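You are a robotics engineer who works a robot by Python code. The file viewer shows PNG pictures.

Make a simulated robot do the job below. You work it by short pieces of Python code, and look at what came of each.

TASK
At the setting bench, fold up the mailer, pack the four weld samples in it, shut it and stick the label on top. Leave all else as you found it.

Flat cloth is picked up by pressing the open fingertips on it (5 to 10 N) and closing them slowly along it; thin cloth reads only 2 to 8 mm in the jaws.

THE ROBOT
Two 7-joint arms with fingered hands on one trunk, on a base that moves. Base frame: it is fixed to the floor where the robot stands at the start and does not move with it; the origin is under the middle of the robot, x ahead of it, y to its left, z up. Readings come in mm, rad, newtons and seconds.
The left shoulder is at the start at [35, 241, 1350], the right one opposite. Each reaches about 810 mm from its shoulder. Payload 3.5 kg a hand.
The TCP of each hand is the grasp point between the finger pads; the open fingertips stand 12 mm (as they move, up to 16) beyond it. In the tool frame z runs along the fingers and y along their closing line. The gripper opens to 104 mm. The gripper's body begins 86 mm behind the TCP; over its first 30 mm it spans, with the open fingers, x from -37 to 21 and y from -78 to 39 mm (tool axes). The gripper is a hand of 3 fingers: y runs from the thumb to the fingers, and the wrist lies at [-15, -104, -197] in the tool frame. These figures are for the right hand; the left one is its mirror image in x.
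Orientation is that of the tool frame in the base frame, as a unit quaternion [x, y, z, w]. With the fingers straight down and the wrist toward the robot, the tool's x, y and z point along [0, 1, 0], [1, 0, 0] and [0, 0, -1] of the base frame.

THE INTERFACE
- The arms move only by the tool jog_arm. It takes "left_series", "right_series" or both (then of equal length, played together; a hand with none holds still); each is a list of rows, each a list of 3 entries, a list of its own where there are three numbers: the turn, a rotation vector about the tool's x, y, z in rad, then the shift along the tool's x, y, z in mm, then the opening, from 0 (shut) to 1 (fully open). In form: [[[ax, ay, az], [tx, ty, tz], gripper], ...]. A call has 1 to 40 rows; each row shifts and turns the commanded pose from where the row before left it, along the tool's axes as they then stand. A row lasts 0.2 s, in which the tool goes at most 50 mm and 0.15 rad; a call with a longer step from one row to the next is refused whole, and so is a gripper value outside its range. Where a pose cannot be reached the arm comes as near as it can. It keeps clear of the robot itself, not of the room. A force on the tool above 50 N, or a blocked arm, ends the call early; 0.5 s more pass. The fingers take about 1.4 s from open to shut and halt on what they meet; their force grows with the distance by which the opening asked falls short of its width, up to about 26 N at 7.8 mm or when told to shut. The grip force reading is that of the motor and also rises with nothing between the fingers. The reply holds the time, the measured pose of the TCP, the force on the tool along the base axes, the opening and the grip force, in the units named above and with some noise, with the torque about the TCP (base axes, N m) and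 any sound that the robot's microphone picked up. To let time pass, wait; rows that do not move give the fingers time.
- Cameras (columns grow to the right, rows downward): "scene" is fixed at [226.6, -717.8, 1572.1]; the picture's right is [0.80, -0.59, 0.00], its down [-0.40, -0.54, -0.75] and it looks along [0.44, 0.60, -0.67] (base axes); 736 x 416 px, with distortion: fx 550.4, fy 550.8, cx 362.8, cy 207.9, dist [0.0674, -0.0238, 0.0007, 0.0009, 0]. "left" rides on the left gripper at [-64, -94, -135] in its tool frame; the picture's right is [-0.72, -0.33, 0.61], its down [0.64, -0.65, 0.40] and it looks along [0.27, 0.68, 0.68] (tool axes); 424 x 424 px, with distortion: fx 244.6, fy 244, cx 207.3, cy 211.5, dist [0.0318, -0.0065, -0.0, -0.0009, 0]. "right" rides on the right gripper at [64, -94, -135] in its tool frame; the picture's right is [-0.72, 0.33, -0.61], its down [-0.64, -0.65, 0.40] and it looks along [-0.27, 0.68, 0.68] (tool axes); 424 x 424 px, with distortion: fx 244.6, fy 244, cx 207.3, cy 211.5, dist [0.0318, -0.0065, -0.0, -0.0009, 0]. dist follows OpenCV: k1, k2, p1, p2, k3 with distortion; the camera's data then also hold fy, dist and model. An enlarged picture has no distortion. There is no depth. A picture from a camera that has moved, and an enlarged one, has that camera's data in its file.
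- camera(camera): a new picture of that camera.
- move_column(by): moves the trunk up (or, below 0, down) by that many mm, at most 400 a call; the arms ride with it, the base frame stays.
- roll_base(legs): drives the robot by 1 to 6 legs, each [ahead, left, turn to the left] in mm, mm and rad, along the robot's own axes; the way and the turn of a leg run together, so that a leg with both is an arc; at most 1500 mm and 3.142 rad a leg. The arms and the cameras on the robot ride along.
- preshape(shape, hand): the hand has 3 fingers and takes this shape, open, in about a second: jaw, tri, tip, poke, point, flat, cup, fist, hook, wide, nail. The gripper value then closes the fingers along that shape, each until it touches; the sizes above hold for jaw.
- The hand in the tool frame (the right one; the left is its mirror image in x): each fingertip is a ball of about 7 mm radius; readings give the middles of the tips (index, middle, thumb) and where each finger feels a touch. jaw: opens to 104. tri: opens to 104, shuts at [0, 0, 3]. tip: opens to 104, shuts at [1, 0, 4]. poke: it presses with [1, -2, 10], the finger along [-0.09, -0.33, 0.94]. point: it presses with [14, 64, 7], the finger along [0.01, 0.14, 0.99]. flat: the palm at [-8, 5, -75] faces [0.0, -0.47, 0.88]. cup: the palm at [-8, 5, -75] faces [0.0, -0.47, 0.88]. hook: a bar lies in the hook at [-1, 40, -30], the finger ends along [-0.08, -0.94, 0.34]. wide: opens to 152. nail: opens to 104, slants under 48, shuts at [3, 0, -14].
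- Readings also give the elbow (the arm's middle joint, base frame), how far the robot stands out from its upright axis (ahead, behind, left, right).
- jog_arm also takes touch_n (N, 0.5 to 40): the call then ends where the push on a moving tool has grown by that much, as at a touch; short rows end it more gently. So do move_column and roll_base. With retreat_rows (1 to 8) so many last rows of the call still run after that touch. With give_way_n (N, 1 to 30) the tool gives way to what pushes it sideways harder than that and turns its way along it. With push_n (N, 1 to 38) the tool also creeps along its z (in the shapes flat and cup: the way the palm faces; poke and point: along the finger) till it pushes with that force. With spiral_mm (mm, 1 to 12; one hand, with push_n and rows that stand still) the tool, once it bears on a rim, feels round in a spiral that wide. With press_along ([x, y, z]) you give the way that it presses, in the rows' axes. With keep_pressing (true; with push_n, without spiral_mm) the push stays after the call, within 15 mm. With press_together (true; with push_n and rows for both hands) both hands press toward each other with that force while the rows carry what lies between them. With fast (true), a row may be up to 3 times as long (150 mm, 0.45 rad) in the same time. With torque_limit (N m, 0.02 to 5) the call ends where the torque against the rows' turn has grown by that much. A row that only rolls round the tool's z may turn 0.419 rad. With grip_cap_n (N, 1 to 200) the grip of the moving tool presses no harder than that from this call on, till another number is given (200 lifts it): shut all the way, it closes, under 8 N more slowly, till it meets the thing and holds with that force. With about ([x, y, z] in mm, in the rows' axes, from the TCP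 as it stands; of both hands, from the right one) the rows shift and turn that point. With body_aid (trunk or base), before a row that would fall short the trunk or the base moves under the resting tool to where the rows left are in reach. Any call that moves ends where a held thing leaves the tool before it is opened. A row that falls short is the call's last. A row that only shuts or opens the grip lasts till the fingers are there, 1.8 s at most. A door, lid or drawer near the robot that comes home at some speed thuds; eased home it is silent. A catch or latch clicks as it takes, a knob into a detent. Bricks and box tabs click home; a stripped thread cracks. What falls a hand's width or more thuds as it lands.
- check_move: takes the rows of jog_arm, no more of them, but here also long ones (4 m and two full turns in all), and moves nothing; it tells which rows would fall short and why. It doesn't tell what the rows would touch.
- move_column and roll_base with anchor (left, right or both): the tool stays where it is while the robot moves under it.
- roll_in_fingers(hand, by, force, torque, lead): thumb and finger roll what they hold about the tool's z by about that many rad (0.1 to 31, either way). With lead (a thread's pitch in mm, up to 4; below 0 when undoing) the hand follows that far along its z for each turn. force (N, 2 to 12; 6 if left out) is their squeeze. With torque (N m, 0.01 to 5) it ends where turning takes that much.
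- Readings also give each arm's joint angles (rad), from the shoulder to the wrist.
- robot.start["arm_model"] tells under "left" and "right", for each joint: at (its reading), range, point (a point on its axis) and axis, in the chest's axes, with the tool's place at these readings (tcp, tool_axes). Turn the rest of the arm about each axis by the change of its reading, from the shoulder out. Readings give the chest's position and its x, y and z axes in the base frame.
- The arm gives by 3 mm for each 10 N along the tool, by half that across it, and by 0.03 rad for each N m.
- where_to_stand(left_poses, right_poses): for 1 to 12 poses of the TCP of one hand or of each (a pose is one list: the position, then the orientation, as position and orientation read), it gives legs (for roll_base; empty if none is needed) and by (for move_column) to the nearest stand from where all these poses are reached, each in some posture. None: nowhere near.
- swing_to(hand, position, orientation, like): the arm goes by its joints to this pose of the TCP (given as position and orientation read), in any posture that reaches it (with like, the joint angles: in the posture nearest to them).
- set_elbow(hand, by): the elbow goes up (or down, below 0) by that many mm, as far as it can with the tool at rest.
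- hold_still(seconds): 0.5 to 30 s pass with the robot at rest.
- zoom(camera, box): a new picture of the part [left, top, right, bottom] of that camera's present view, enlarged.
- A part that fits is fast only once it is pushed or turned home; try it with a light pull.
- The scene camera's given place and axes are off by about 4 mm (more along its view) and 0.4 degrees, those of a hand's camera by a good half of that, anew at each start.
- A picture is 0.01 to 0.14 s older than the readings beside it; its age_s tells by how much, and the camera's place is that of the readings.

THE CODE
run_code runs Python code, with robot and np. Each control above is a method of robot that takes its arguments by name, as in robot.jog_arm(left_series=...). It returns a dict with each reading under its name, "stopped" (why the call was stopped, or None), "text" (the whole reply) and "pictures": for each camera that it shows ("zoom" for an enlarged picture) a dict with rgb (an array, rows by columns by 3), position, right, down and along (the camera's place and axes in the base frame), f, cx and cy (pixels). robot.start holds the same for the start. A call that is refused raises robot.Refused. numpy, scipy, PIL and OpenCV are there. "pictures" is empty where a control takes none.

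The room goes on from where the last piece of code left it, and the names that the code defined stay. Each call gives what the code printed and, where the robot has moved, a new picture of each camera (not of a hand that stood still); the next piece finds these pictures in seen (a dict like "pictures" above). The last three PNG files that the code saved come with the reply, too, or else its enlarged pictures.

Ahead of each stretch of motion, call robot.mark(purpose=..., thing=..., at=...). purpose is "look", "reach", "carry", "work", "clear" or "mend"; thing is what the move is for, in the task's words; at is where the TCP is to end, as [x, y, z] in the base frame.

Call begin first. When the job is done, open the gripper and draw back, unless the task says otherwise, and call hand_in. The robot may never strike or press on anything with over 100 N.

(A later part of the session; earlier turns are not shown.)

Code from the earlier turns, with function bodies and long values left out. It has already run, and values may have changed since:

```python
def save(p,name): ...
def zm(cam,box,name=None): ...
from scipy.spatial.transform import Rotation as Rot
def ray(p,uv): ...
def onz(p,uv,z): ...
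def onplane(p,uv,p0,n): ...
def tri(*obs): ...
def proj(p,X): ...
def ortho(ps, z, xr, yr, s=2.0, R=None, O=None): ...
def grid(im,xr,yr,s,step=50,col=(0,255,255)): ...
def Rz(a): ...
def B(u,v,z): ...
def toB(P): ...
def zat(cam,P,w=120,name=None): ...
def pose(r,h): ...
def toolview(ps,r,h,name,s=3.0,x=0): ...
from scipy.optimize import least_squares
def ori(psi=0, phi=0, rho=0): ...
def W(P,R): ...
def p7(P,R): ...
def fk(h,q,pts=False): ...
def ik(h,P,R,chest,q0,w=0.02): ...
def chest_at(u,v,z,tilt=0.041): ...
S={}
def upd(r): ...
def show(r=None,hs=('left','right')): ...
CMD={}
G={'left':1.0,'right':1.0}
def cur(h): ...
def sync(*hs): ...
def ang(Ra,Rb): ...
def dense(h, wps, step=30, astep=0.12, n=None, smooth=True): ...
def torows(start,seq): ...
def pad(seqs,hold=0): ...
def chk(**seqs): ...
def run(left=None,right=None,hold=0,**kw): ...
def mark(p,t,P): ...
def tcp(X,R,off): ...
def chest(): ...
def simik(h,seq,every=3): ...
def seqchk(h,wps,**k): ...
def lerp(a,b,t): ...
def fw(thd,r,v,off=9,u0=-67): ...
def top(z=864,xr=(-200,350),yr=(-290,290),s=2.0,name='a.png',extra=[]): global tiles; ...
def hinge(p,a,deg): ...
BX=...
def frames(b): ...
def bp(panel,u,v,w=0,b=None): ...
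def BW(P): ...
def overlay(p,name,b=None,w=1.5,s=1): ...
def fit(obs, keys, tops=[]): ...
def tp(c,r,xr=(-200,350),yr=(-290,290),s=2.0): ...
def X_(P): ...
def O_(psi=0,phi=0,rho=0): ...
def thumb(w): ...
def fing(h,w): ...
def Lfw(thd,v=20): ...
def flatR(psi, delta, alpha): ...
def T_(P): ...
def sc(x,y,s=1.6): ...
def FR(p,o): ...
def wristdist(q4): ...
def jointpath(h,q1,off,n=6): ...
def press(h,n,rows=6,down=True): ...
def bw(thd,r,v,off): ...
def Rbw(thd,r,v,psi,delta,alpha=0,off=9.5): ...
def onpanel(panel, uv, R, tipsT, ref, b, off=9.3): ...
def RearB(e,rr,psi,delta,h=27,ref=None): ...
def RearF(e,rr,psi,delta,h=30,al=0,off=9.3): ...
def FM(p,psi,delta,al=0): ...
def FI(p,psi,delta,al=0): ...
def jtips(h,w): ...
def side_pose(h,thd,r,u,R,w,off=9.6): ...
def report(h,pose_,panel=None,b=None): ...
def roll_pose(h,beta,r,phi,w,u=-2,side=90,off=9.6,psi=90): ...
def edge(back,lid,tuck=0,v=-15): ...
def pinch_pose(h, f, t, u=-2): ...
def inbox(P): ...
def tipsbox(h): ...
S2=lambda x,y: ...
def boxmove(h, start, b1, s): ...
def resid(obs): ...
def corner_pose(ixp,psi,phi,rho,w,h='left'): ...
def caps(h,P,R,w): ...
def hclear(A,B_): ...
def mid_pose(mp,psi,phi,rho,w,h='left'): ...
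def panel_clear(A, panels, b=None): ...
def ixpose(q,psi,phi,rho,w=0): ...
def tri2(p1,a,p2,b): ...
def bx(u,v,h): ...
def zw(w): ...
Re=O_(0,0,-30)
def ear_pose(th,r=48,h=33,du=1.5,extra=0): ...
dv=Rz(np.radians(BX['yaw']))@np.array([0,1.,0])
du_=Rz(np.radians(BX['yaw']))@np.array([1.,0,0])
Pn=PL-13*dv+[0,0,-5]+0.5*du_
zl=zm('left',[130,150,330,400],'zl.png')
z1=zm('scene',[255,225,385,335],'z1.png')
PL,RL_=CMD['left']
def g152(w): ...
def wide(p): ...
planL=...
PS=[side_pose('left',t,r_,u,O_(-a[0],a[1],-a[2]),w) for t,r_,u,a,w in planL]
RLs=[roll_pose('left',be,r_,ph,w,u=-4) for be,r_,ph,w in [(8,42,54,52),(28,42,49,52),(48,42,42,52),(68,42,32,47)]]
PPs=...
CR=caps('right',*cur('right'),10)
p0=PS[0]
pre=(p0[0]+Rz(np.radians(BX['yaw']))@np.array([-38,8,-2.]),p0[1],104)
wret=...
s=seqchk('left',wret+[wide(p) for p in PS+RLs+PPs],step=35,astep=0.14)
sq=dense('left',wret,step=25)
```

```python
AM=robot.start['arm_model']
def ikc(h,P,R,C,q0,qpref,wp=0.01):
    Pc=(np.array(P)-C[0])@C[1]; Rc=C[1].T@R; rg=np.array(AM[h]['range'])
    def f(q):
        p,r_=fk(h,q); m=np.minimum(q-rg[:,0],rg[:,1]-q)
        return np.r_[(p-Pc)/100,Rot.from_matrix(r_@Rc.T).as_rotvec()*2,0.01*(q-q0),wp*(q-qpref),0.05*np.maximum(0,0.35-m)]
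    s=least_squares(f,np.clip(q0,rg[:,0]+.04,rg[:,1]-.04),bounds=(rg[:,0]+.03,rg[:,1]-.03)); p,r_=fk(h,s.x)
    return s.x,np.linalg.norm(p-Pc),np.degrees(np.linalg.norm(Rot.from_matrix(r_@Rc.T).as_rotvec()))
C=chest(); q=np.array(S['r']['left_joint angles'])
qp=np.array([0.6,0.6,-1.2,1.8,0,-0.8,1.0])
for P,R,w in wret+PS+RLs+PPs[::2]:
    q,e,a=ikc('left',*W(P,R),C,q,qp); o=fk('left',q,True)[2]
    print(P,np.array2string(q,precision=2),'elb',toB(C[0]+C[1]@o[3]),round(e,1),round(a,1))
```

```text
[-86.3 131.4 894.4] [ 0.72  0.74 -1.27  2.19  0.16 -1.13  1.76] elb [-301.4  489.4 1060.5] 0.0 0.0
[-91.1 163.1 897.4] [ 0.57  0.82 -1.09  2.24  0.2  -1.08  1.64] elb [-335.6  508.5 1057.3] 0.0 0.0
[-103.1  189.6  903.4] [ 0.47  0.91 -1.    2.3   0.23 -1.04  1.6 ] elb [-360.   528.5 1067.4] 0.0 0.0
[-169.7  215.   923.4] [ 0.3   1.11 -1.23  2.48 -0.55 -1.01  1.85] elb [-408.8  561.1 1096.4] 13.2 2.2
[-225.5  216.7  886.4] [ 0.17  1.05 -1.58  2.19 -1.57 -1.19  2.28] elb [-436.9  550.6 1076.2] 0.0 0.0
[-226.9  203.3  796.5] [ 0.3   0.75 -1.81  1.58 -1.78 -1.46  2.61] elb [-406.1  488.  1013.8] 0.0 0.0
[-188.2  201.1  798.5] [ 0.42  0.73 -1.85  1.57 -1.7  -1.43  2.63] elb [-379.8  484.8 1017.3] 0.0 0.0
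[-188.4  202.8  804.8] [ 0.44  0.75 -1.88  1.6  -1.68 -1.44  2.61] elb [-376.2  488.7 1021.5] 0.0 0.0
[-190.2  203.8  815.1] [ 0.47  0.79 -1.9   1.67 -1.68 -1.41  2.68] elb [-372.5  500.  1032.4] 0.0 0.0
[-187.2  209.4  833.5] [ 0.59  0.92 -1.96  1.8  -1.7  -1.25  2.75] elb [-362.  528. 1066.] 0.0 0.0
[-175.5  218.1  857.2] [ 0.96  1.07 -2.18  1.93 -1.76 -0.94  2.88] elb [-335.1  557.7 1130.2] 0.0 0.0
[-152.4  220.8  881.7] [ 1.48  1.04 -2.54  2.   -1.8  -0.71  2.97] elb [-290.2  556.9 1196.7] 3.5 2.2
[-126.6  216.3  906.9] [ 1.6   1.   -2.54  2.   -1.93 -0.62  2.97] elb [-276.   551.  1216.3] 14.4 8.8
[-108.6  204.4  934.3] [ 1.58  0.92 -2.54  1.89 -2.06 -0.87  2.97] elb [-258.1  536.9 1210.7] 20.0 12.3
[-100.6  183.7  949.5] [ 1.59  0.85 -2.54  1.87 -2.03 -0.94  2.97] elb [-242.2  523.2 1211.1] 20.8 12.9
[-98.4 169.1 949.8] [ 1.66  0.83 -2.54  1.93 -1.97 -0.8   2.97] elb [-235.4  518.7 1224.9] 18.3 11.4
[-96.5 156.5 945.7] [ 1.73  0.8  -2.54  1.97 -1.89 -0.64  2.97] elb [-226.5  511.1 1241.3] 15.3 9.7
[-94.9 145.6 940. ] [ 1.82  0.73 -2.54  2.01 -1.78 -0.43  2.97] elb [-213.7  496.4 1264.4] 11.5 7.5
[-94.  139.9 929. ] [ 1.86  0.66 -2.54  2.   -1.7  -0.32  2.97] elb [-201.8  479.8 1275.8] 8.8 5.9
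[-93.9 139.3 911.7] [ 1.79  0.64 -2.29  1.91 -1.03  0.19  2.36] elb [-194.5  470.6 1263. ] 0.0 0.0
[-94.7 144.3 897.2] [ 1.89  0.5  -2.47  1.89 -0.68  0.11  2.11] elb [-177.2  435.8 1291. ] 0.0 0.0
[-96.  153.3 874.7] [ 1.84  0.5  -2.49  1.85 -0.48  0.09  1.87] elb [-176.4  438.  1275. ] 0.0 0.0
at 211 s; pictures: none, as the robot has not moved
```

```python
def ik_free(h,P,R,C,q0,q3):
    Pc=(np.array(P)-C[0])@C[1]; Rc=C[1].T@R
    def f(q):
        p,r_=fk(h,q); return np.r_[(p-Pc)/100,Rot.from_matrix(r_@Rc.T).as_rotvec()*2,0.3*(q[2]-q3),0.003*(q-q0)]
    s=least_squares(f,q0); return s.x
for q3s in ([-1.8,-1.8,-1.7,-1.5,-1.2,-1.0,-0.8,-0.7]+[-0.7]*8,[-1.2]*4+[-1.0,-0.8,-0.6,-0.5]+[-0.5]*8):
    q=np.array([0.42,0.73,-1.85,1.57,-1.7,-1.43,2.63])
    for (P,R,w),q3 in zip(PS+RLs+PPs[::2],q3s):
        q=ik_free('left',*W(P,R),C,q,q3); o=fk('left',q,True)[2]
        print(P,np.array2string(q,precision=2),'elb',toB(C[0]+C[1]@o[3]))
    print()
```

```text
[-188.2  201.1  798.5] [ 0.38  0.74 -1.8   1.57 -1.72 -1.4   2.63] elb [-386.9  486.  1016.3]
[-188.4  202.8  804.8] [ 0.39  0.76 -1.8   1.6  -1.72 -1.4   2.62] elb [-387.1  490.7 1020. ]
[-190.2  203.8  815.1] [ 0.33  0.82 -1.7   1.67 -1.78 -1.3   2.69] elb [-400.   504.  1028.5]
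[-187.2  209.4  833.5] [ 0.25  0.95 -1.5   1.8  -1.88 -1.03  2.8 ] elb [-418.1  532.6 1054.8]
[-175.5  218.1  857.2] [ 0.18  1.11 -1.2   1.93 -2.15 -0.59  3.09] elb [-427.3  562.  1094.5]
[-152.4  220.8  881.7] [ 0.27  1.16 -1.    1.96 -3.1  -0.33  4.04] elb [-411.3  570.4 1112.7]
[-126.6  216.3  906.9] [ 0.32  1.05 -0.8   1.84 -3.77 -0.62  4.6 ] elb [-393.3  554.6 1090.3]
[-108.6  204.4  934.3] [ 0.35  0.91 -0.7   1.69 -3.72 -0.89  4.46] elb [-378.4  530.7 1062.5]
[-100.6  183.7  949.5] [ 0.39  0.84 -0.7   1.65 -3.71 -0.94  4.47] elb [-365.8  515.8 1050.4]
[-98.4 169.1 949.8] [ 0.41  0.83 -0.7   1.72 -3.87 -0.86  4.63] elb [-360.2  513.4 1050.1]
[-96.5 156.5 945.7] [ 0.45  0.8  -0.7   1.79 -4.12 -0.82  4.86] elb [-352.1  508.8 1049. ]
[-94.9 145.6 940. ] [ 0.5   0.76 -0.7   1.86 -4.47 -0.85  5.19] elb [-338.1  498.9 1046.2]
[-94.  139.9 929. ] [ 0.53  0.7  -0.7   1.88 -4.69 -0.94  5.37] elb [-328.1  485.9 1039.7]
[-93.9 139.3 911.7] [ 0.59  0.56 -0.7   1.91 -5.06 -1.24  5.65] elb [-302.9  449.5 1027.2]
[-94.7 144.3 897.2] [ 0.58  0.52 -0.7   1.89 -5.14 -1.31  5.66] elb [-301.5  439.  1021.5]
[-96.  153.3 874.7] [ 0.54  0.53 -0.7   1.85 -5.14 -1.27  5.6 ] elb [-311.9  443.  1017.6]

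[-188.2  201.1  798.5] [-0.02  0.72 -1.2   1.57 -2.06 -1.1   2.74] elb [-467.4  480.2 1005.5]
[-188.4  202.8  804.8] [-0.03  0.74 -1.2   1.6  -2.05 -1.09  2.73] elb [-467.8  484.9 1009. ]
[-190.2  203.8  815.1] [-0.02  0.79 -1.2   1.67 -2.04 -1.05  2.79] elb [-466.2  497.1 1018.6]
[-187.2  209.4  833.5] [ 0.02  0.92 -1.2   1.8  -2.03 -0.89  2.87] elb [-454.4  527.  1046.6]
[-175.5  218.1  857.2] [ 0.02  1.08 -1.    1.93 -2.29 -0.52  3.19] elb [-447.   557.  1085.4]
[-152.4  220.8  881.7] [ 0.11  1.11 -0.8   1.96 -3.41 -0.34  4.3 ] elb [-427.8  564.1 1098.1]
[-126.6  216.3  906.9] [ 0.19  0.96 -0.6   1.84 -3.96 -0.7   4.75] elb [-408.9  542.1 1068.2]
[-108.6  204.4  934.3] [ 0.24  0.81 -0.5   1.69 -3.9  -0.97  4.59] elb [-392.5  512.2 1038. ]
[-100.6  183.7  949.5] [ 0.29  0.73 -0.5   1.65 -3.9  -1.02  4.6 ] elb [-379.5  495.2 1025.9]
[-98.4 169.1 949.8] [ 0.31  0.71 -0.5   1.72 -4.06 -0.97  4.75] elb [-374.2  491.2 1024.2]
[-96.5 156.5 945.7] [ 0.34  0.69 -0.5   1.79 -4.29 -0.95  4.95] elb [-366.3  484.6 1021.4]
[-94.9 145.6 940. ] [ 0.39  0.63 -0.5   1.86 -4.6  -1.02  5.23] elb [-352.5  471.5 1016.6]
[-94.  139.9 929. ] [ 0.41  0.57 -0.5   1.88 -4.8  -1.11  5.37] elb [-343.2  455.4 1009.6]
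[-93.9 139.3 911.7] [ 0.47  0.41 -0.5   1.91 -5.17 -1.42  5.57] elb [-320.   411.7  997.2]
[-94.7 144.3 897.2] [ 0.47  0.37 -0.5   1.89 -5.26 -1.49  5.57] elb [-319.6  399.9  992.6]
[-96.  153.3 874.7] [ 0.43  0.39 -0.5   1.85 -5.25 -1.44  5.51] elb [-330.2  405.8  990. ]
at 211 s; pictures: none, as the robot has not moved
```

```python
def lift_pose(t,r_,u,psi,phi,w,rho=0): return side_pose('left',t,r_,u,O_(psi,phi,rho),w)
planL=[(-7,122,-32,-75,58,100),(2,122,-32,-75,58,100),(15,121,-32,-76,58,98),(30,119,-30,-79,57,90),(45,117,-26,-83,56,78),(60,115,-18,-87,55,64),(74,113,-10,-90,54,55),(86,112,-5,-90,54,52)]
PS=[lift_pose(*x) for x in planL]
def benchclear(A):
    du=(-104+(A[:,1]-169)*0.04)-A[:,0]; dz=A[:,2]-860
    return round(float((np.hypot(np.maximum(du,0),np.maximum(dz,0))-A[:,3]).min()),1)
for (t,*_),p in zip(planL,PS):
    b=dict(BX); b.update(sideL=t); A=caps('left',*p)
    print(t,p[0],panel_clear(A,['sideL','inL'],b),panel_clear(A,['front','wingL','lid'],b),'bench',benchclear(A),'wr',p[0]+p[1]@np.array([15,-104,-197.]))
p0=PS[0]; pre=(p0[0]+Rz(np.radians(BX['yaw']))@np.array([-6,32,0.]),p0[1],100)
wret=[(bx(0,80,33),Re,g152(36)),(bx(0,112,36),Re,g152(24)),(bx(0,138,42),O_(-8,0,-27),g152(24)),(bx(-5,195,60),O_(-45,8,-10),g152(50)),(bx(-35,275,40),O_(-72,30,0),g152(85)),(bx(-45,295,-20),O_(-75,50,0),g152(100)),wide(pre)]
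print(inbox(pre[0]))
s=seqchk('left',wret+[wide(p) for p in PS+RLs+PPs],step=35,astep=0.14)
sq=dense('left',wret,step=30)
print([(panel_clear(caps('left',P,R,min(104,g*152)),['sideL','inL','front','wingL','topL'])[0],benchclear(caps('left',P,R,min(104,g*152)))) for P,R,g in sq])
q=np.array(S['r']['left_joint angles'])
for P,R,g in s[::2]:
    q,e,a=ikc('left',*W(P,R),C,q,np.array([0.6,0.7,-1.0,1.8,q[4],q[5],q[6]])); o=fk('left',q,True)[2]
    print(P,np.array2string(q,precision=2),'elb',toB(C[0]+C[1]@o[3]),'wr',toB(C[0]+C[1]@o[5]),round(e,1),round(a,1))
```

```text
-7 [-155.5  302.6  790.1] (-7.9, 'inL') (118.6, 'front') bench 25.0 wr [-230.6  512.3  806.3]
2 [-155.9  305.   809.4] (-9.0, 'inL') (118.6, 'front') bench 25.4 wr [-231.   514.7  825.6]
15 [-154.7  301.9  838. ] (-8.9, 'inL') (116.0, 'front') bench 32.5 wr [-226.1  512.9  854.2]
30 [-149.   290.3  871. ] (-7.0, 'inL') (106.0, 'front') bench 52.1 wr [-209.2  504.4  891.1]
45 [-139.5  271.1  901.4] (-4.2, 'inL') (91.3, 'front') bench 39.4 wr [-184.5  488.4  925.3]
60 [-125.5  246.3  926.4] (-1.0, 'inL') (73.6, 'wingL') bench 36.7 wr [-155.2  465.8  954.2]
74 [-112.3  220.9  941.6] (1.4, 'inL') (56.9, 'wingL') bench 46.5 wr [-130.3  441.2  973.3]
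86 [-103.8  198.   948.1] (1.4, 'inL') (49.1, 'wingL') bench 52.5 wr [-121.8  418.3  979.7]
[-48.9 291.6 -71.3]
31 every row is in reach
[(14.0, 18.8), (16.5, 21.5), (18.2, 26.7), (19.6, 31.8), (21.2, 37.2), (22.8, 42.5), (25.2, 47.2), (29.3, 50.8), (33.7, 52.9), (40.2, 55.5), (36.1, 57.0), (40.9, 57.6), (52.2, 57.7), (53.1, 58.7), (48.4, 56.7), (35.0, 47.6), (19.9, 38.6), (8.7, 34.1), (20.9, 36.9)]
[-86.8 136.5 894.9] [ 0.82  0.78 -1.39  2.2   0.16 -1.11  1.85] elb [-289.4  497.9 1079.6] wr [-206.6  231.3 1058.2] 0.0 0.0
[-95.5 191.6 904.2] [ 0.79  0.99 -1.28  2.25  0.36 -0.91  1.55] elb [-323.9  542.4 1110.9] wr [-200.   294.2 1073.2] 0.0 0.0
[-100.4  215.9  914. ] [ 0.79  1.1  -1.24  2.25  0.52 -0.77  1.17] elb [-339.2  560.4 1132.2] wr [-194.3  325.8 1084.7] 0.0 0.0
[-105.7  235.6  920.8] [ 0.81  1.17 -1.21  2.24  0.74 -0.66  0.74] elb [-349.8  571.4 1148.8] wr [-187.7  349.7 1094.7] 0.0 0.0
[-118.3  266.5  919.3] [ 0.76  1.32 -1.23  2.19  1.06 -0.35  0.19] elb [-381.6  589.3 1176.3] wr [-199.1  400.8 1078.9] 0.0 0.0
[-140.9  305.   909.2] [ 1.11  1.44 -1.76  2.05 -0.09  0.27  1.11] elb [-398.4  599.3 1210.8] wr [-218.   467.6 1042. ] 0.0 0.0
[-155.8  328.6  885.4] [ 0.61  1.39 -1.38  1.78  0.16  0.71  0.66] elb [-406.1  594.9 1180.9] wr [-229.2  518.6  977.9] 0.0 0.0
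[-164.2  337.   824.5] [ 0.38  1.08 -1.23  1.26  0.18  1.19  0.52] elb [-395.   557.2 1094. ] wr [-238.3  544.6  862.4] 0.0 0.0
[-155.5  302.6  790.1] [ 0.37  0.85 -1.19  1.    0.14  1.33  0.5 ] elb [-380.7  513.4 1042.5] wr [-230.7  512.6  806.2] 0.0 0.0
[-151.6  295.6  859.1] [ 0.38  1.06 -1.16  1.38  0.14  1.15  0.58] elb [-391.5  554.6 1090.9] wr [-216.   508.9  877.6] 0.0 0.0
[-132.8  259.1  915. ] [ 0.54  1.11 -1.18  1.57  0.02  1.01  0.78] elb [-373.2  563.1 1113.5] wr [-170.   478.1  940.8] 0.0 0.0
[-105.6  204.1  946.9] [ 0.69  1.02 -1.19  1.63 -0.13  0.9   0.99] elb [-339.6  547.7 1107.3] wr [-123.6  424.8  978.4] 0.0 0.0
[-96.7 157.8 946.2] [ 0.87  0.98 -1.32  1.78 -0.38  0.61  1.28] elb [-311.   539.9 1118.8] wr [-113.2  368.3 1019.8] 0.0 0.0
[-94.2 140.9 932. ] [ 1.23  0.93 -1.67  1.88 -0.79  0.39  1.8 ] elb [-265.8  529.7 1162.6] wr [-106.4  323.4 1060.7] 0.0 0.0
[-93.8 138.7 915.5] [ 1.21  0.83 -1.55  1.91 -1.55  0.62  2.57] elb [-247.1  508.8 1151.8] wr [ -99.7  279.2 1089.4] 0.0 0.0
[-96.  153.3 874.7] [ 1.02  0.77 -1.36  1.85 -1.75  0.82  2.62] elb [-257.1  494.8 1112. ] wr [ -98.2  269.  1066.1] 0.0 0.0
at 211 s; pictures: scene
```

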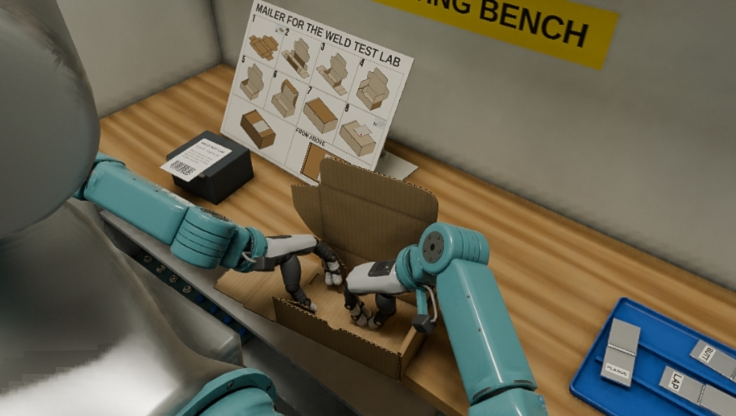

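```python
mark('reach','mailer left side wall',pre[0])
sq=dense('left',wret,step=30,astep=0.125)
r=run(left=sq); show(); tipsbox('left')
z1=zm('scene',[205,225,385,335],'z1.png'); zr=zm('right',[170,60,300,190],'zr.png')
```

```text
STOPPED stopped in row 4 (left hand): the held thing left the tool; the commanded pose is now the measured one
t 211.9 stopped: stopped in row 4 (left hand): the held thing left the tool; the commanded pose is now the measured one
left P [-91.7 176.2 903.7] z [ 0.04 -0.47 -0.88] y [1.   0.08 0.  ] F [-0.1 -0.2 -0.3] T [-0.   -0.01 -0.02] w 26.1 g 0.1
   elbow [-285.9  532.5 1132.2] q [ 1.05  0.95 -1.61  2.25  0.22 -0.96  1.89]
right P [-71.2  29.8 875. ] z [-0.    0.04 -1.  ] y [-0.17  0.99  0.04] F [0.3 1.  4.7] T [-0.05  0.    0.01] w 8.7 g 0.7
   elbow [-236.7 -271.1 1040.2] q [ 0.78  0.4  -0.89  1.58  1.3  -1.32 -0.92]
   > right_touch: [-, -, [5.8, -13.0, 10.6]]
   > left joints allow a turn about the tool's z of: [5.934, -1.745]
   > stopped in row 4 (left hand): the held thing left the tool; the commanded pose is now the measured one
left tips tool [[-6.2, 21.7, 3.8], [10.7, 20.7, 3.9], [-0.1, -22.0, 3.6]]  box [[22.5, 116.2, 42.0], [22.6, 131.1, 33.9], [-20.7, 124.8, 39.1]]
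at 212 s; pictures: scene, left, z1.png, zr.png
```

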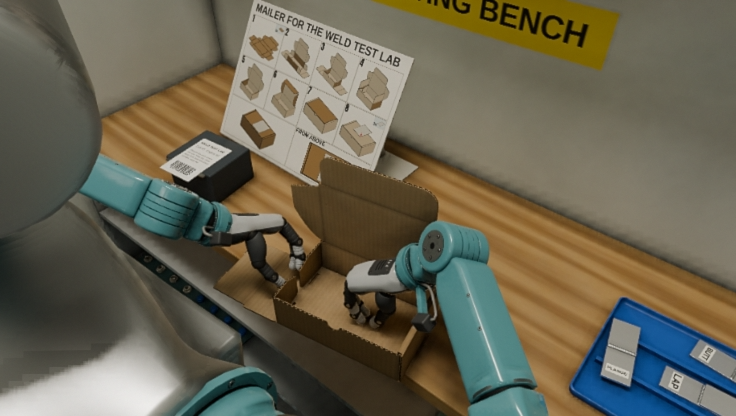

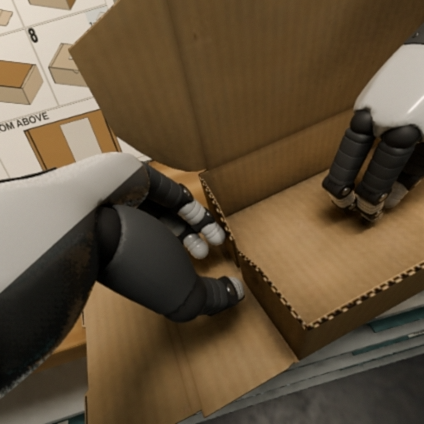

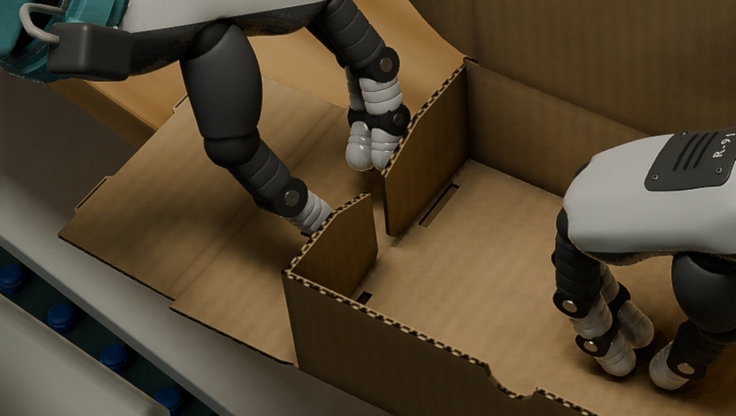

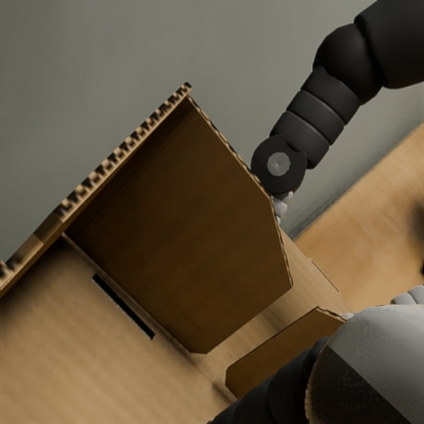

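```python
fit([(z1,(369,194),'earFL',(-112,167,0)),(z1,(384,176),'earBL',(112,167,0)),(z1,(388,234),'earBL',(73,167,0)),(z1,(284,272),'front',(-129.5,105,0)),(z1,(59,236),'inL',(-61,238.5,1.5)),(z1,(171,307),'sideL',(-68,171,1.5)),(z1,(468,59),'back',(130,105,0)),(z1,(491,364),'front',(-129.5,11,0))],['u','v','yaw','front','back','earFL','earBL'])
sync(); G['left']=25/152; G['right']=10/104
PR,RR_=CMD['right']
sr=[(PR+[0,0,-4.2*k],RR_,G['right']) for k in (1,2,3)]
PS=[lift_pose(*x) for x in planL]; p0=PS[0]; pre=(p0[0]+Rz(np.radians(BX['yaw']))@np.array([-6,32,0.]),p0[1],100)
wret=[(bx(-5,195,60),O_(-45,8,-10),g152(50)),(bx(-35,275,40),O_(-72,30,0),g152(85)),(bx(-45,295,-20),O_(-75,50,0),g152(100)),wide(pre)]
sq=dense('left',wret,step=30,astep=0.125)
chk(left=sq)
r=run(left=sq,right=sr); show(); tipsbox('left')
overlay(robot.camera(camera='scene')['pictures']['scene'],'s.png',s=2)
```

```text
{'u': -75.0, 'v': 52.4, 'yaw': 8.5, 'front': 90.7, 'back': 88.9, 'earFL': 86.2, 'earBL': 86.3} rms 0.36 max 0.8
check 16 rows: every row is in reach
left fingertips at the last pose, as now bent (base frame): [[373.0, -54.0, 805.0], [386.0, -43.0, 805.0], [363.0, -32.0, 769.0]]
t 216.0 stopped: None
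left P [-166.4  332.2  790.9] z [ 0.34 -0.78 -0.53] y [ 0.21 -0.49  0.85] F [-0.4  0.9 -1.1] T [-0.02  0.01  0.01] w 97.5 g 0.0
   elbow [-321.5  519.4 1073.3] q [ 0.79  0.86 -2.11  0.95  0.74  1.54  0.24]
right P [-71.1  31.8 874.8] z [ 0.01  0.04 -1.  ] y [-0.16  0.99  0.04] F [-5.4  1.4 30.8] T [-0.44  0.09 -0.06] w 11.7 g 0.0
   elbow [-239.3 -269.8 1037. ] q [ 0.78  0.4  -0.89  1.59  1.29 -1.31 -0.92]
   > right_touch: [-, -, [3.9, -15.1, 11.4]]
   > left joints allow a turn about the tool's z of: [2.793, -2.443]
   > right joints allow a turn about the tool's z of: [2.269, -2.443]
left tips tool [[-6.4, 51.3, 4.8], [11.4, 56.4, 5.1], [-0.2, -56.7, 2.3]]  box [[-47.1, 258.4, -29.6], [-29.1, 260.1, -25.4], [-56.5, 317.4, -119.8]]
at 216 s; pictures: scene, left, s.png
```

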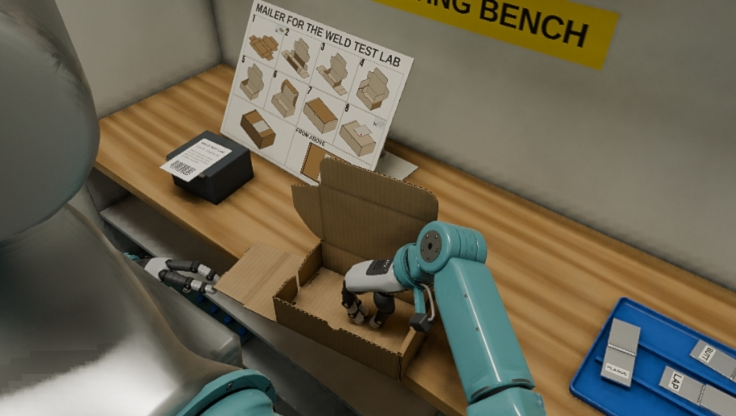

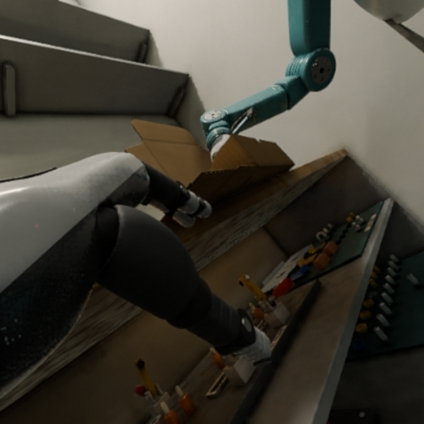

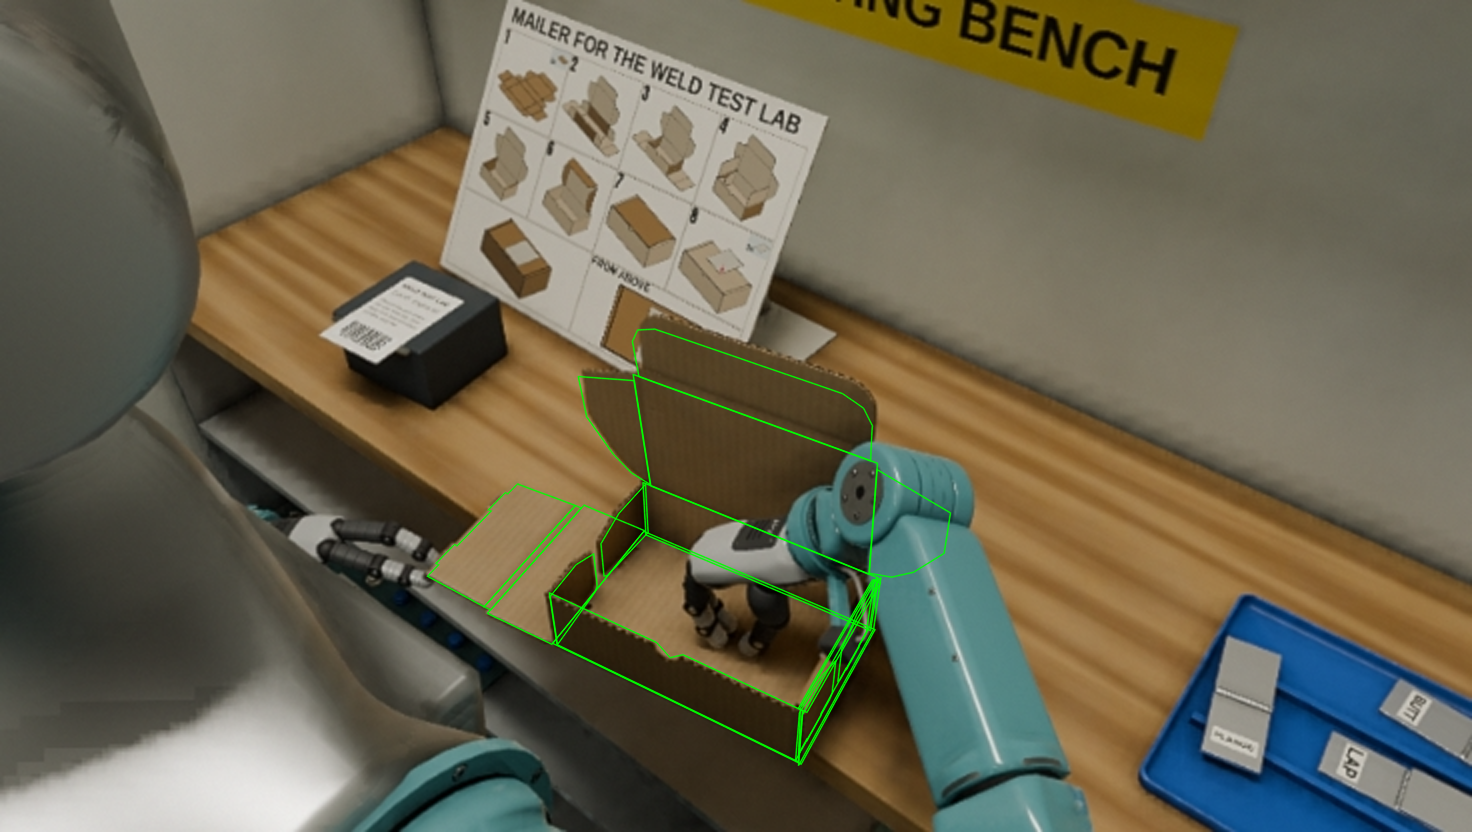

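```python
BX.update(lid=3.5)
mark('work','mailer left side wall',PS[-1][0])
sq=dense('left',[wide(p) for p in PS],step=16,astep=0.1)
r=run(left=sq,hold=1); show(); tipsbox('left')
BX.update(sideL=86,earFL=90,earBL=90)
z1=zm('scene',[215,200,395,340]); overlay(z1,'z1.png',s=2); zr=zm('right',[170,20,340,190],'zr.png')
```

```text
t 219.6 stopped: None
left P [-105.3  199.2  948.2] z [ 0.12 -0.8  -0.59] y [ 0.09 -0.58  0.81] F [-0.1  1.   0.2] T [-0.05  0.    0.05] w 52.4 g 0.1
   elbow [-272.6  542.7 1177.9] q [ 1.37  0.98 -2.13  1.65  0.51  0.95  0.51]
right P [-71.1  31.7 874.8] z [ 0.01  0.04 -1.  ] y [-0.16  0.99  0.04] F [-5.7  0.2 30.2] T [-0.46  0.1  -0.05] w 11.9 g 0.0
   elbow [-239.3 -269.8 1037. ] q [ 0.78  0.4  -0.89  1.58  1.29 -1.31 -0.92]
   > left_touch: [[-9.6, 33.9, 12.0], -, -]
   > right_touch: [-, -, [4.4, -15.4, 12.4]]
   > left joints allow a turn about the tool's z of: [4.014, -1.047]
left tips tool [[-5.9, 31.8, 2.9], [10.9, 32.7, 4.4], [0.1, -34.7, 2.6]]  box [[-14.1, 128.7, 110.8], [2.7, 126.9, 110.7], [-8.2, 167.9, 57.2]]
   touch box [[-17.8, 120.1, 107.2], None, None]
at 220 s; pictures: scene, left, z1.png, zr.png
```

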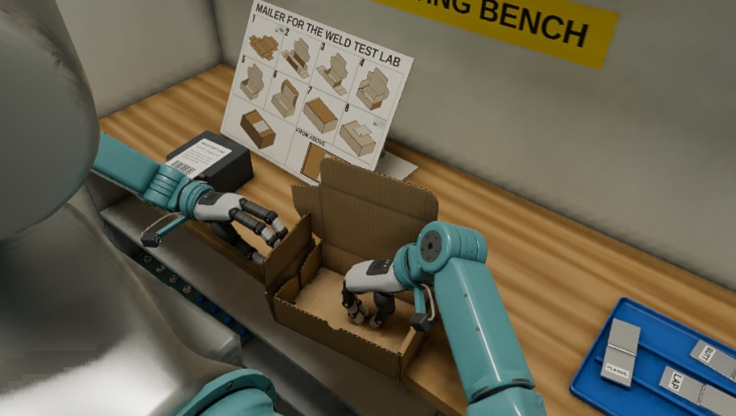

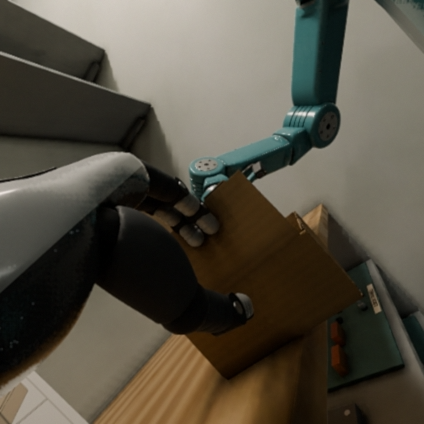

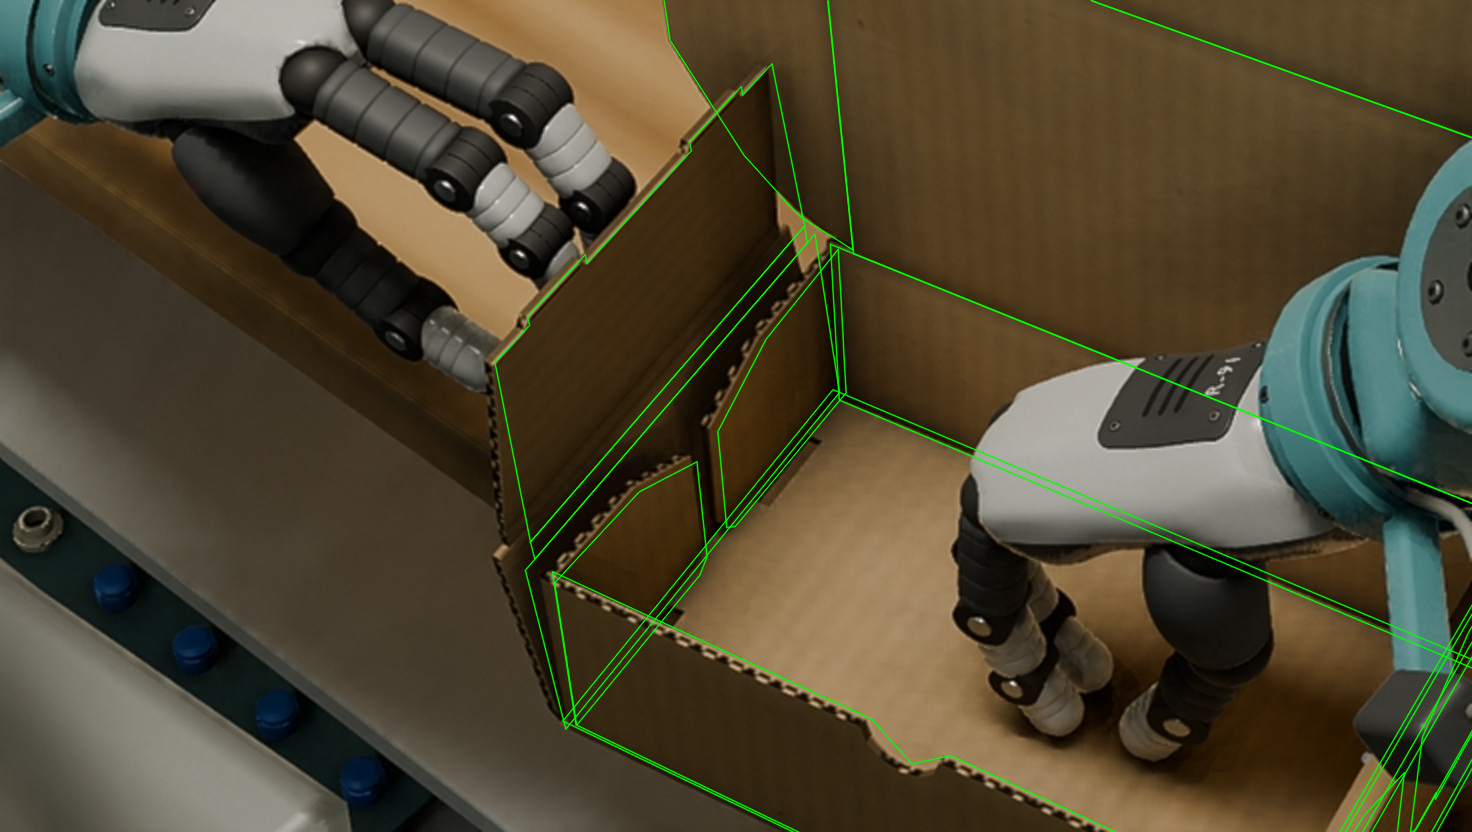

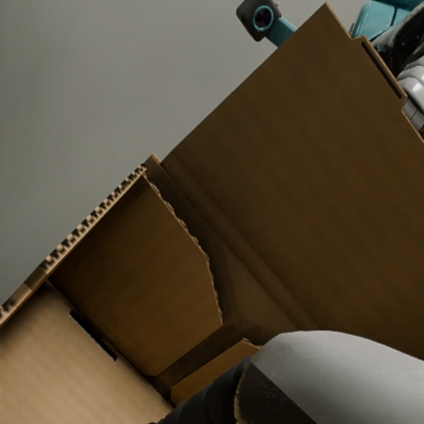

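```python
RLs=[roll_pose('left',be,r_,ph,w,u=-4) for be,r_,ph,w in [(8,42,53,52),(28,42,48,52),(48,42,41,50),(68,42,31,46)]]
PPs=[pinch_pose('left',f,t,u=-4) for f,t in [((60,77),(116.5,52)),((59,62),(115.5,48)),((62,50),(115,44)),((65,43),(115,40)),((73,33),(115,32)),((84,22),(115.5,22)),((91,10),(115.5,10))]]
s=seqchk('left',[wide(p) for p in RLs+PPs],step=10,astep=0.08)
sq=dense('left',[wide(p) for p in RLs+PPs[:3]],step=8,astep=0.06)
mark('work','mailer left side wall',PPs[2][0])
r=run(left=sq,hold=1); show(); tipsbox('left')
BX.update(sideL=90,topL=50,inL=72)
z1=zm('scene',[235,220,385,340]); overlay(z1,'z1.png',s=2); zr=zm('right',[170,40,320,190],'zr.png')
```

```text
16 every row is in reach
t 223.5 stopped: None
left P [-96.2 139.7 911.2] z [ 0.02 -0.14 -0.99] y [ 0.15 -0.98  0.14] F [-0.6  4.8  5.7] T [-0.01 -0.02 -0.01] w 39.5 g 5.2
   elbow [-178.1  437.5 1301.7] q [ 1.94  0.5  -2.53  1.91  0.47  0.12  0.98]
right P [-71.2  32.9 875.5] z [ 0.01  0.04 -1.  ] y [-0.16  0.99  0.04] F [-2.7  0.1 28.8] T [-0.44  0.09 -0.06] w 12.5 g 0.2
   elbow [-239.7 -266.4 1041. ] q [ 0.78  0.39 -0.89  1.58  1.29 -1.31 -0.92]
   > left_touch: [[-6.6, 20.8, 7.8], [13.8, 24.0, 10.4], [0.2, -20.5, 3.4]]
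   > right_touch: [-, -, [4.9, -14.9, 12.4]]
   > left joints allow a turn about the tool's z of: [5.061, -2.793]
left tips tool [[-6.5, 23.5, 3.6], [10.6, 26.1, 4.0], [-0.8, -26.8, 2.2]]  box [[-14.6, 65.7, 49.5], [2.5, 63.1, 49.4], [-8.9, 115.7, 44.0]]
   touch box [[-14.7, 67.8, 44.9], [5.7, 64.3, 42.8], [-7.9, 109.3, 43.6]]
at 223 s; pictures: scene, left, z1.png, zr.png
```

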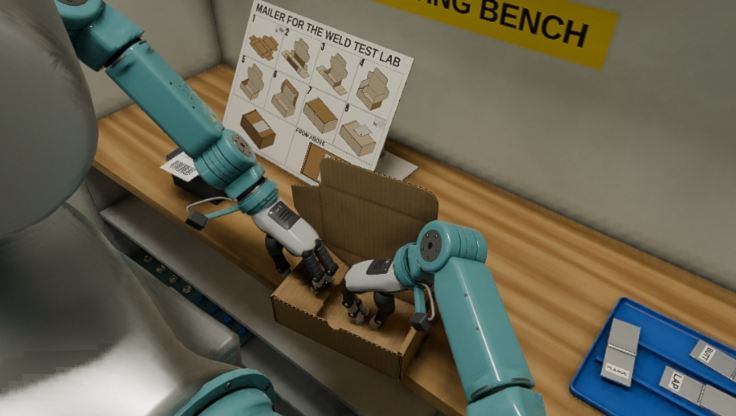

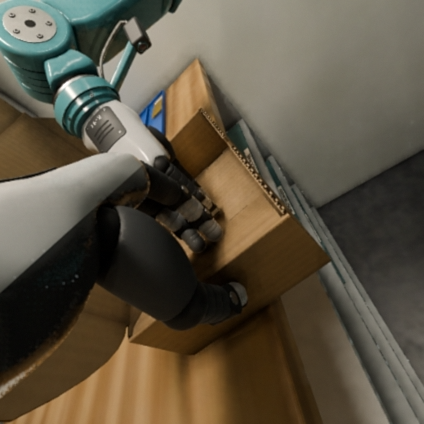

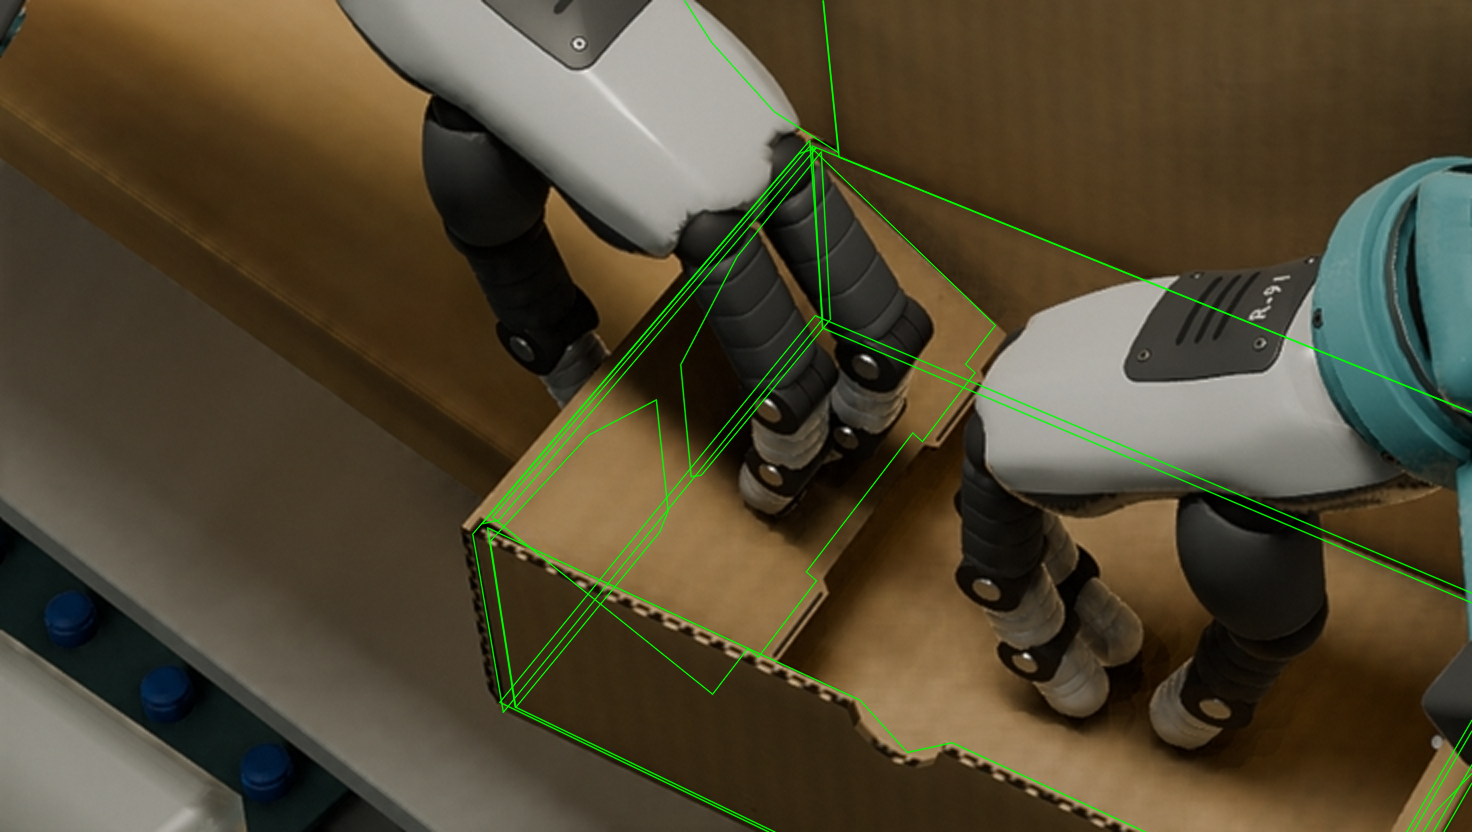

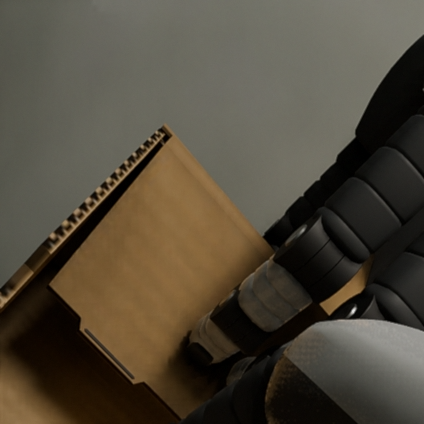

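```python
PP2=[pinch_pose('left',f,t,u=-4) for f,t in [((66,41),(115,39)),((74,31),(115,31)),((84,22),(115.5,22)),((92,17),(115.5,17))]]
sq=dense('left',[wide(p) for p in PP2],step=3.5,astep=0.04); chk(left=sq)
mark('work','mailer left side wall',PP2[-1][0])
r=run(left=sq,hold=2); show(); tipsbox('left')
z1=zm('scene',[245,235,365,335],'z1.png'); zr=zm('right',[170,40,320,190],'zr.png')
```

```text
check 10 rows: every row is in reach
left fingertips at the last pose, as now bent (base frame): [[490.0, -217.0, 878.0], [507.0, -211.0, 879.0], [475.0, -168.0, 877.0]]
t 226.3 stopped: None
left P [-97.3 150.7 887.9] z [ 0.01 -0.06 -1.  ] y [ 0.15 -0.99  0.06] F [ 0.9 -2.1 19.7] T [-0.18  0.01 -0.02] w 25.5 g 21.2
   elbow [-173.4  431.8 1293.3] q [ 1.92  0.46 -2.55  1.88  0.24  0.08  1.21]
right P [-71.4  32.6 875.6] z [ 0.01  0.04 -1.  ] y [-0.17  0.99  0.04] F [-3.5  0.4 28.7] T [-0.43  0.1  -0.02] w 11.4 g 0.0
   elbow [-239.7 -266.4 1041. ] q [ 0.78  0.4  -0.89  1.58  1.29 -1.31 -0.92]
   > left_mean force: [1.96, -2.53, 18.63]
   > left_touch: [[-5.8, 14.2, 3.7], [11.1, 14.4, 5.1], [-0.4, -10.4, 1.8]]
   > right_mean force: [-3.29, 0.11, 29.34]
   > right_touch: [-, -, [4.0, -15.1, 11.9]]
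   > left joints allow a turn about the tool's z of: [5.061, -2.967]
left tips tool [[-5.7, 17.8, 3.0], [11.5, 18.8, 2.6], [0.0, -14.7, 1.4]]  box [[-13.1, 82.6, 24.6], [4.1, 81.7, 25.1], [-7.5, 115.2, 24.2]]
   touch box [[-13.3, 86.1, 23.7], [3.7, 85.9, 22.4], [-7.9, 110.8, 24.1]]
at 226 s; pictures: scene, left, z1.png, zr.png
```

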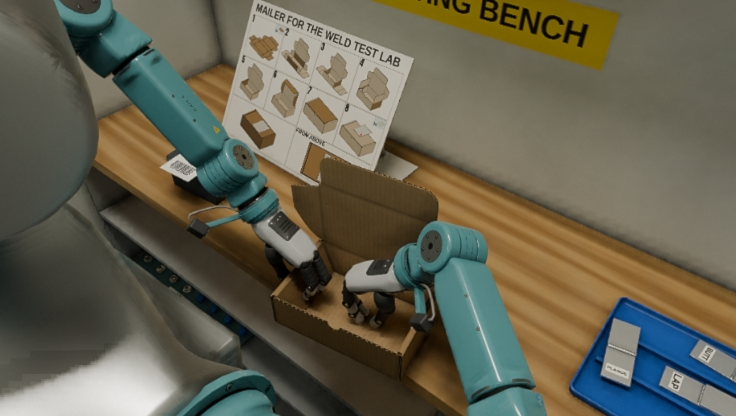

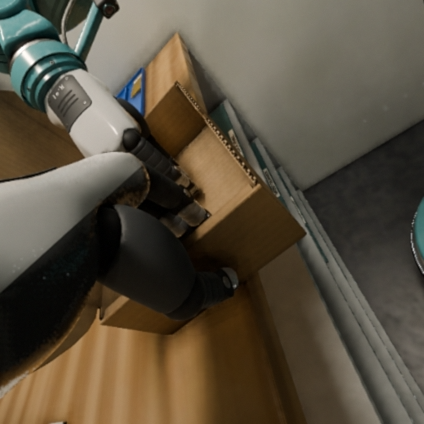

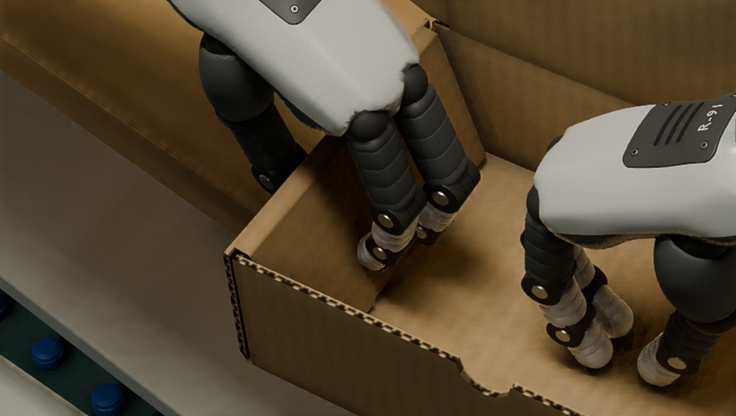

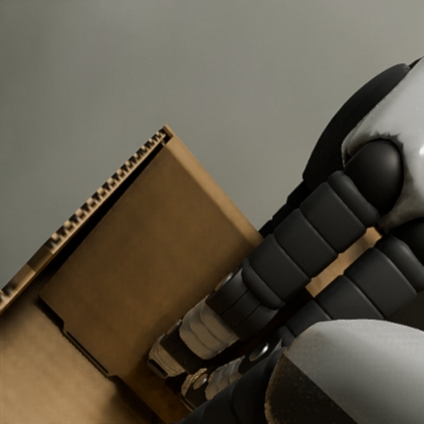

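```python
PL,RL_=CMD['left']; Pa=cur('left')[0]; print(PL,Pa)
tgt=PL+[0,0,13]+dv*1.5
sq=[(PL+(tgt-PL)*k/4,RL_,0.) for k in (1,2,3,4)]
mark('work','mailer left side wall',tgt)
r=run(left=sq,hold=4); show(); tipsbox('left')
z1=zm('scene',[245,235,365,335],'z1.png'); zr=zm('right',[170,40,320,190],'zr.png')
```

```text
[-96.6 153.9 881.7] [-97.3 150.7 887.9]
t 228.4 stopped: None
left P [-96.9 156.5 890.2] z [ 0.01 -0.05 -1.  ] y [ 0.15 -0.99  0.05] F [ 1.   2.3 -0.5] T [-0.01 -0.01  0.03] w 10.1 g 25.5
   elbow [-174.2  430.2 1300.3] q [ 1.94  0.46 -2.57  1.9   0.25  0.09  1.21]
right P [-70.8  33.1 875.4] z [ 0.01  0.04 -1.  ] y [-0.17  0.99  0.04] F [-3.4  1.1 29.9] T [-0.44  0.11 -0.02] w 12.7 g 0.0
   elbow [-239.7 -266.4 1041. ] q [ 0.78  0.4  -0.89  1.58  1.29 -1.31 -0.92]
   > left_mean force: [0.35, -0.03, -1.17]
   > left_touch: [[-6.8, 5.0, 1.8], [10.2, 5.0, 2.0], [-0.9, -4.1, 1.6]]
   > right_mean force: [-3.9, 0.23, 29.23]
   > right_touch: [-, -, [5.1, -16.3, 12.3]]
   > left joints allow a turn about the tool's z of: [5.061, -2.793]
left tips tool [[-7.1, 8.9, 3.1], [9.9, 10.4, 3.4], [-0.8, -8.4, 1.7]]  box [[-13.3, 97.2, 26.2], [3.7, 95.7, 26.0], [-7.0, 114.5, 26.6]]
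   touch box [[-13.0, 101.1, 27.3], [4.0, 101.2, 27.1], [-7.1, 110.3, 27.0]]
at 228 s; pictures: scene, left, z1.png, zr.png
```

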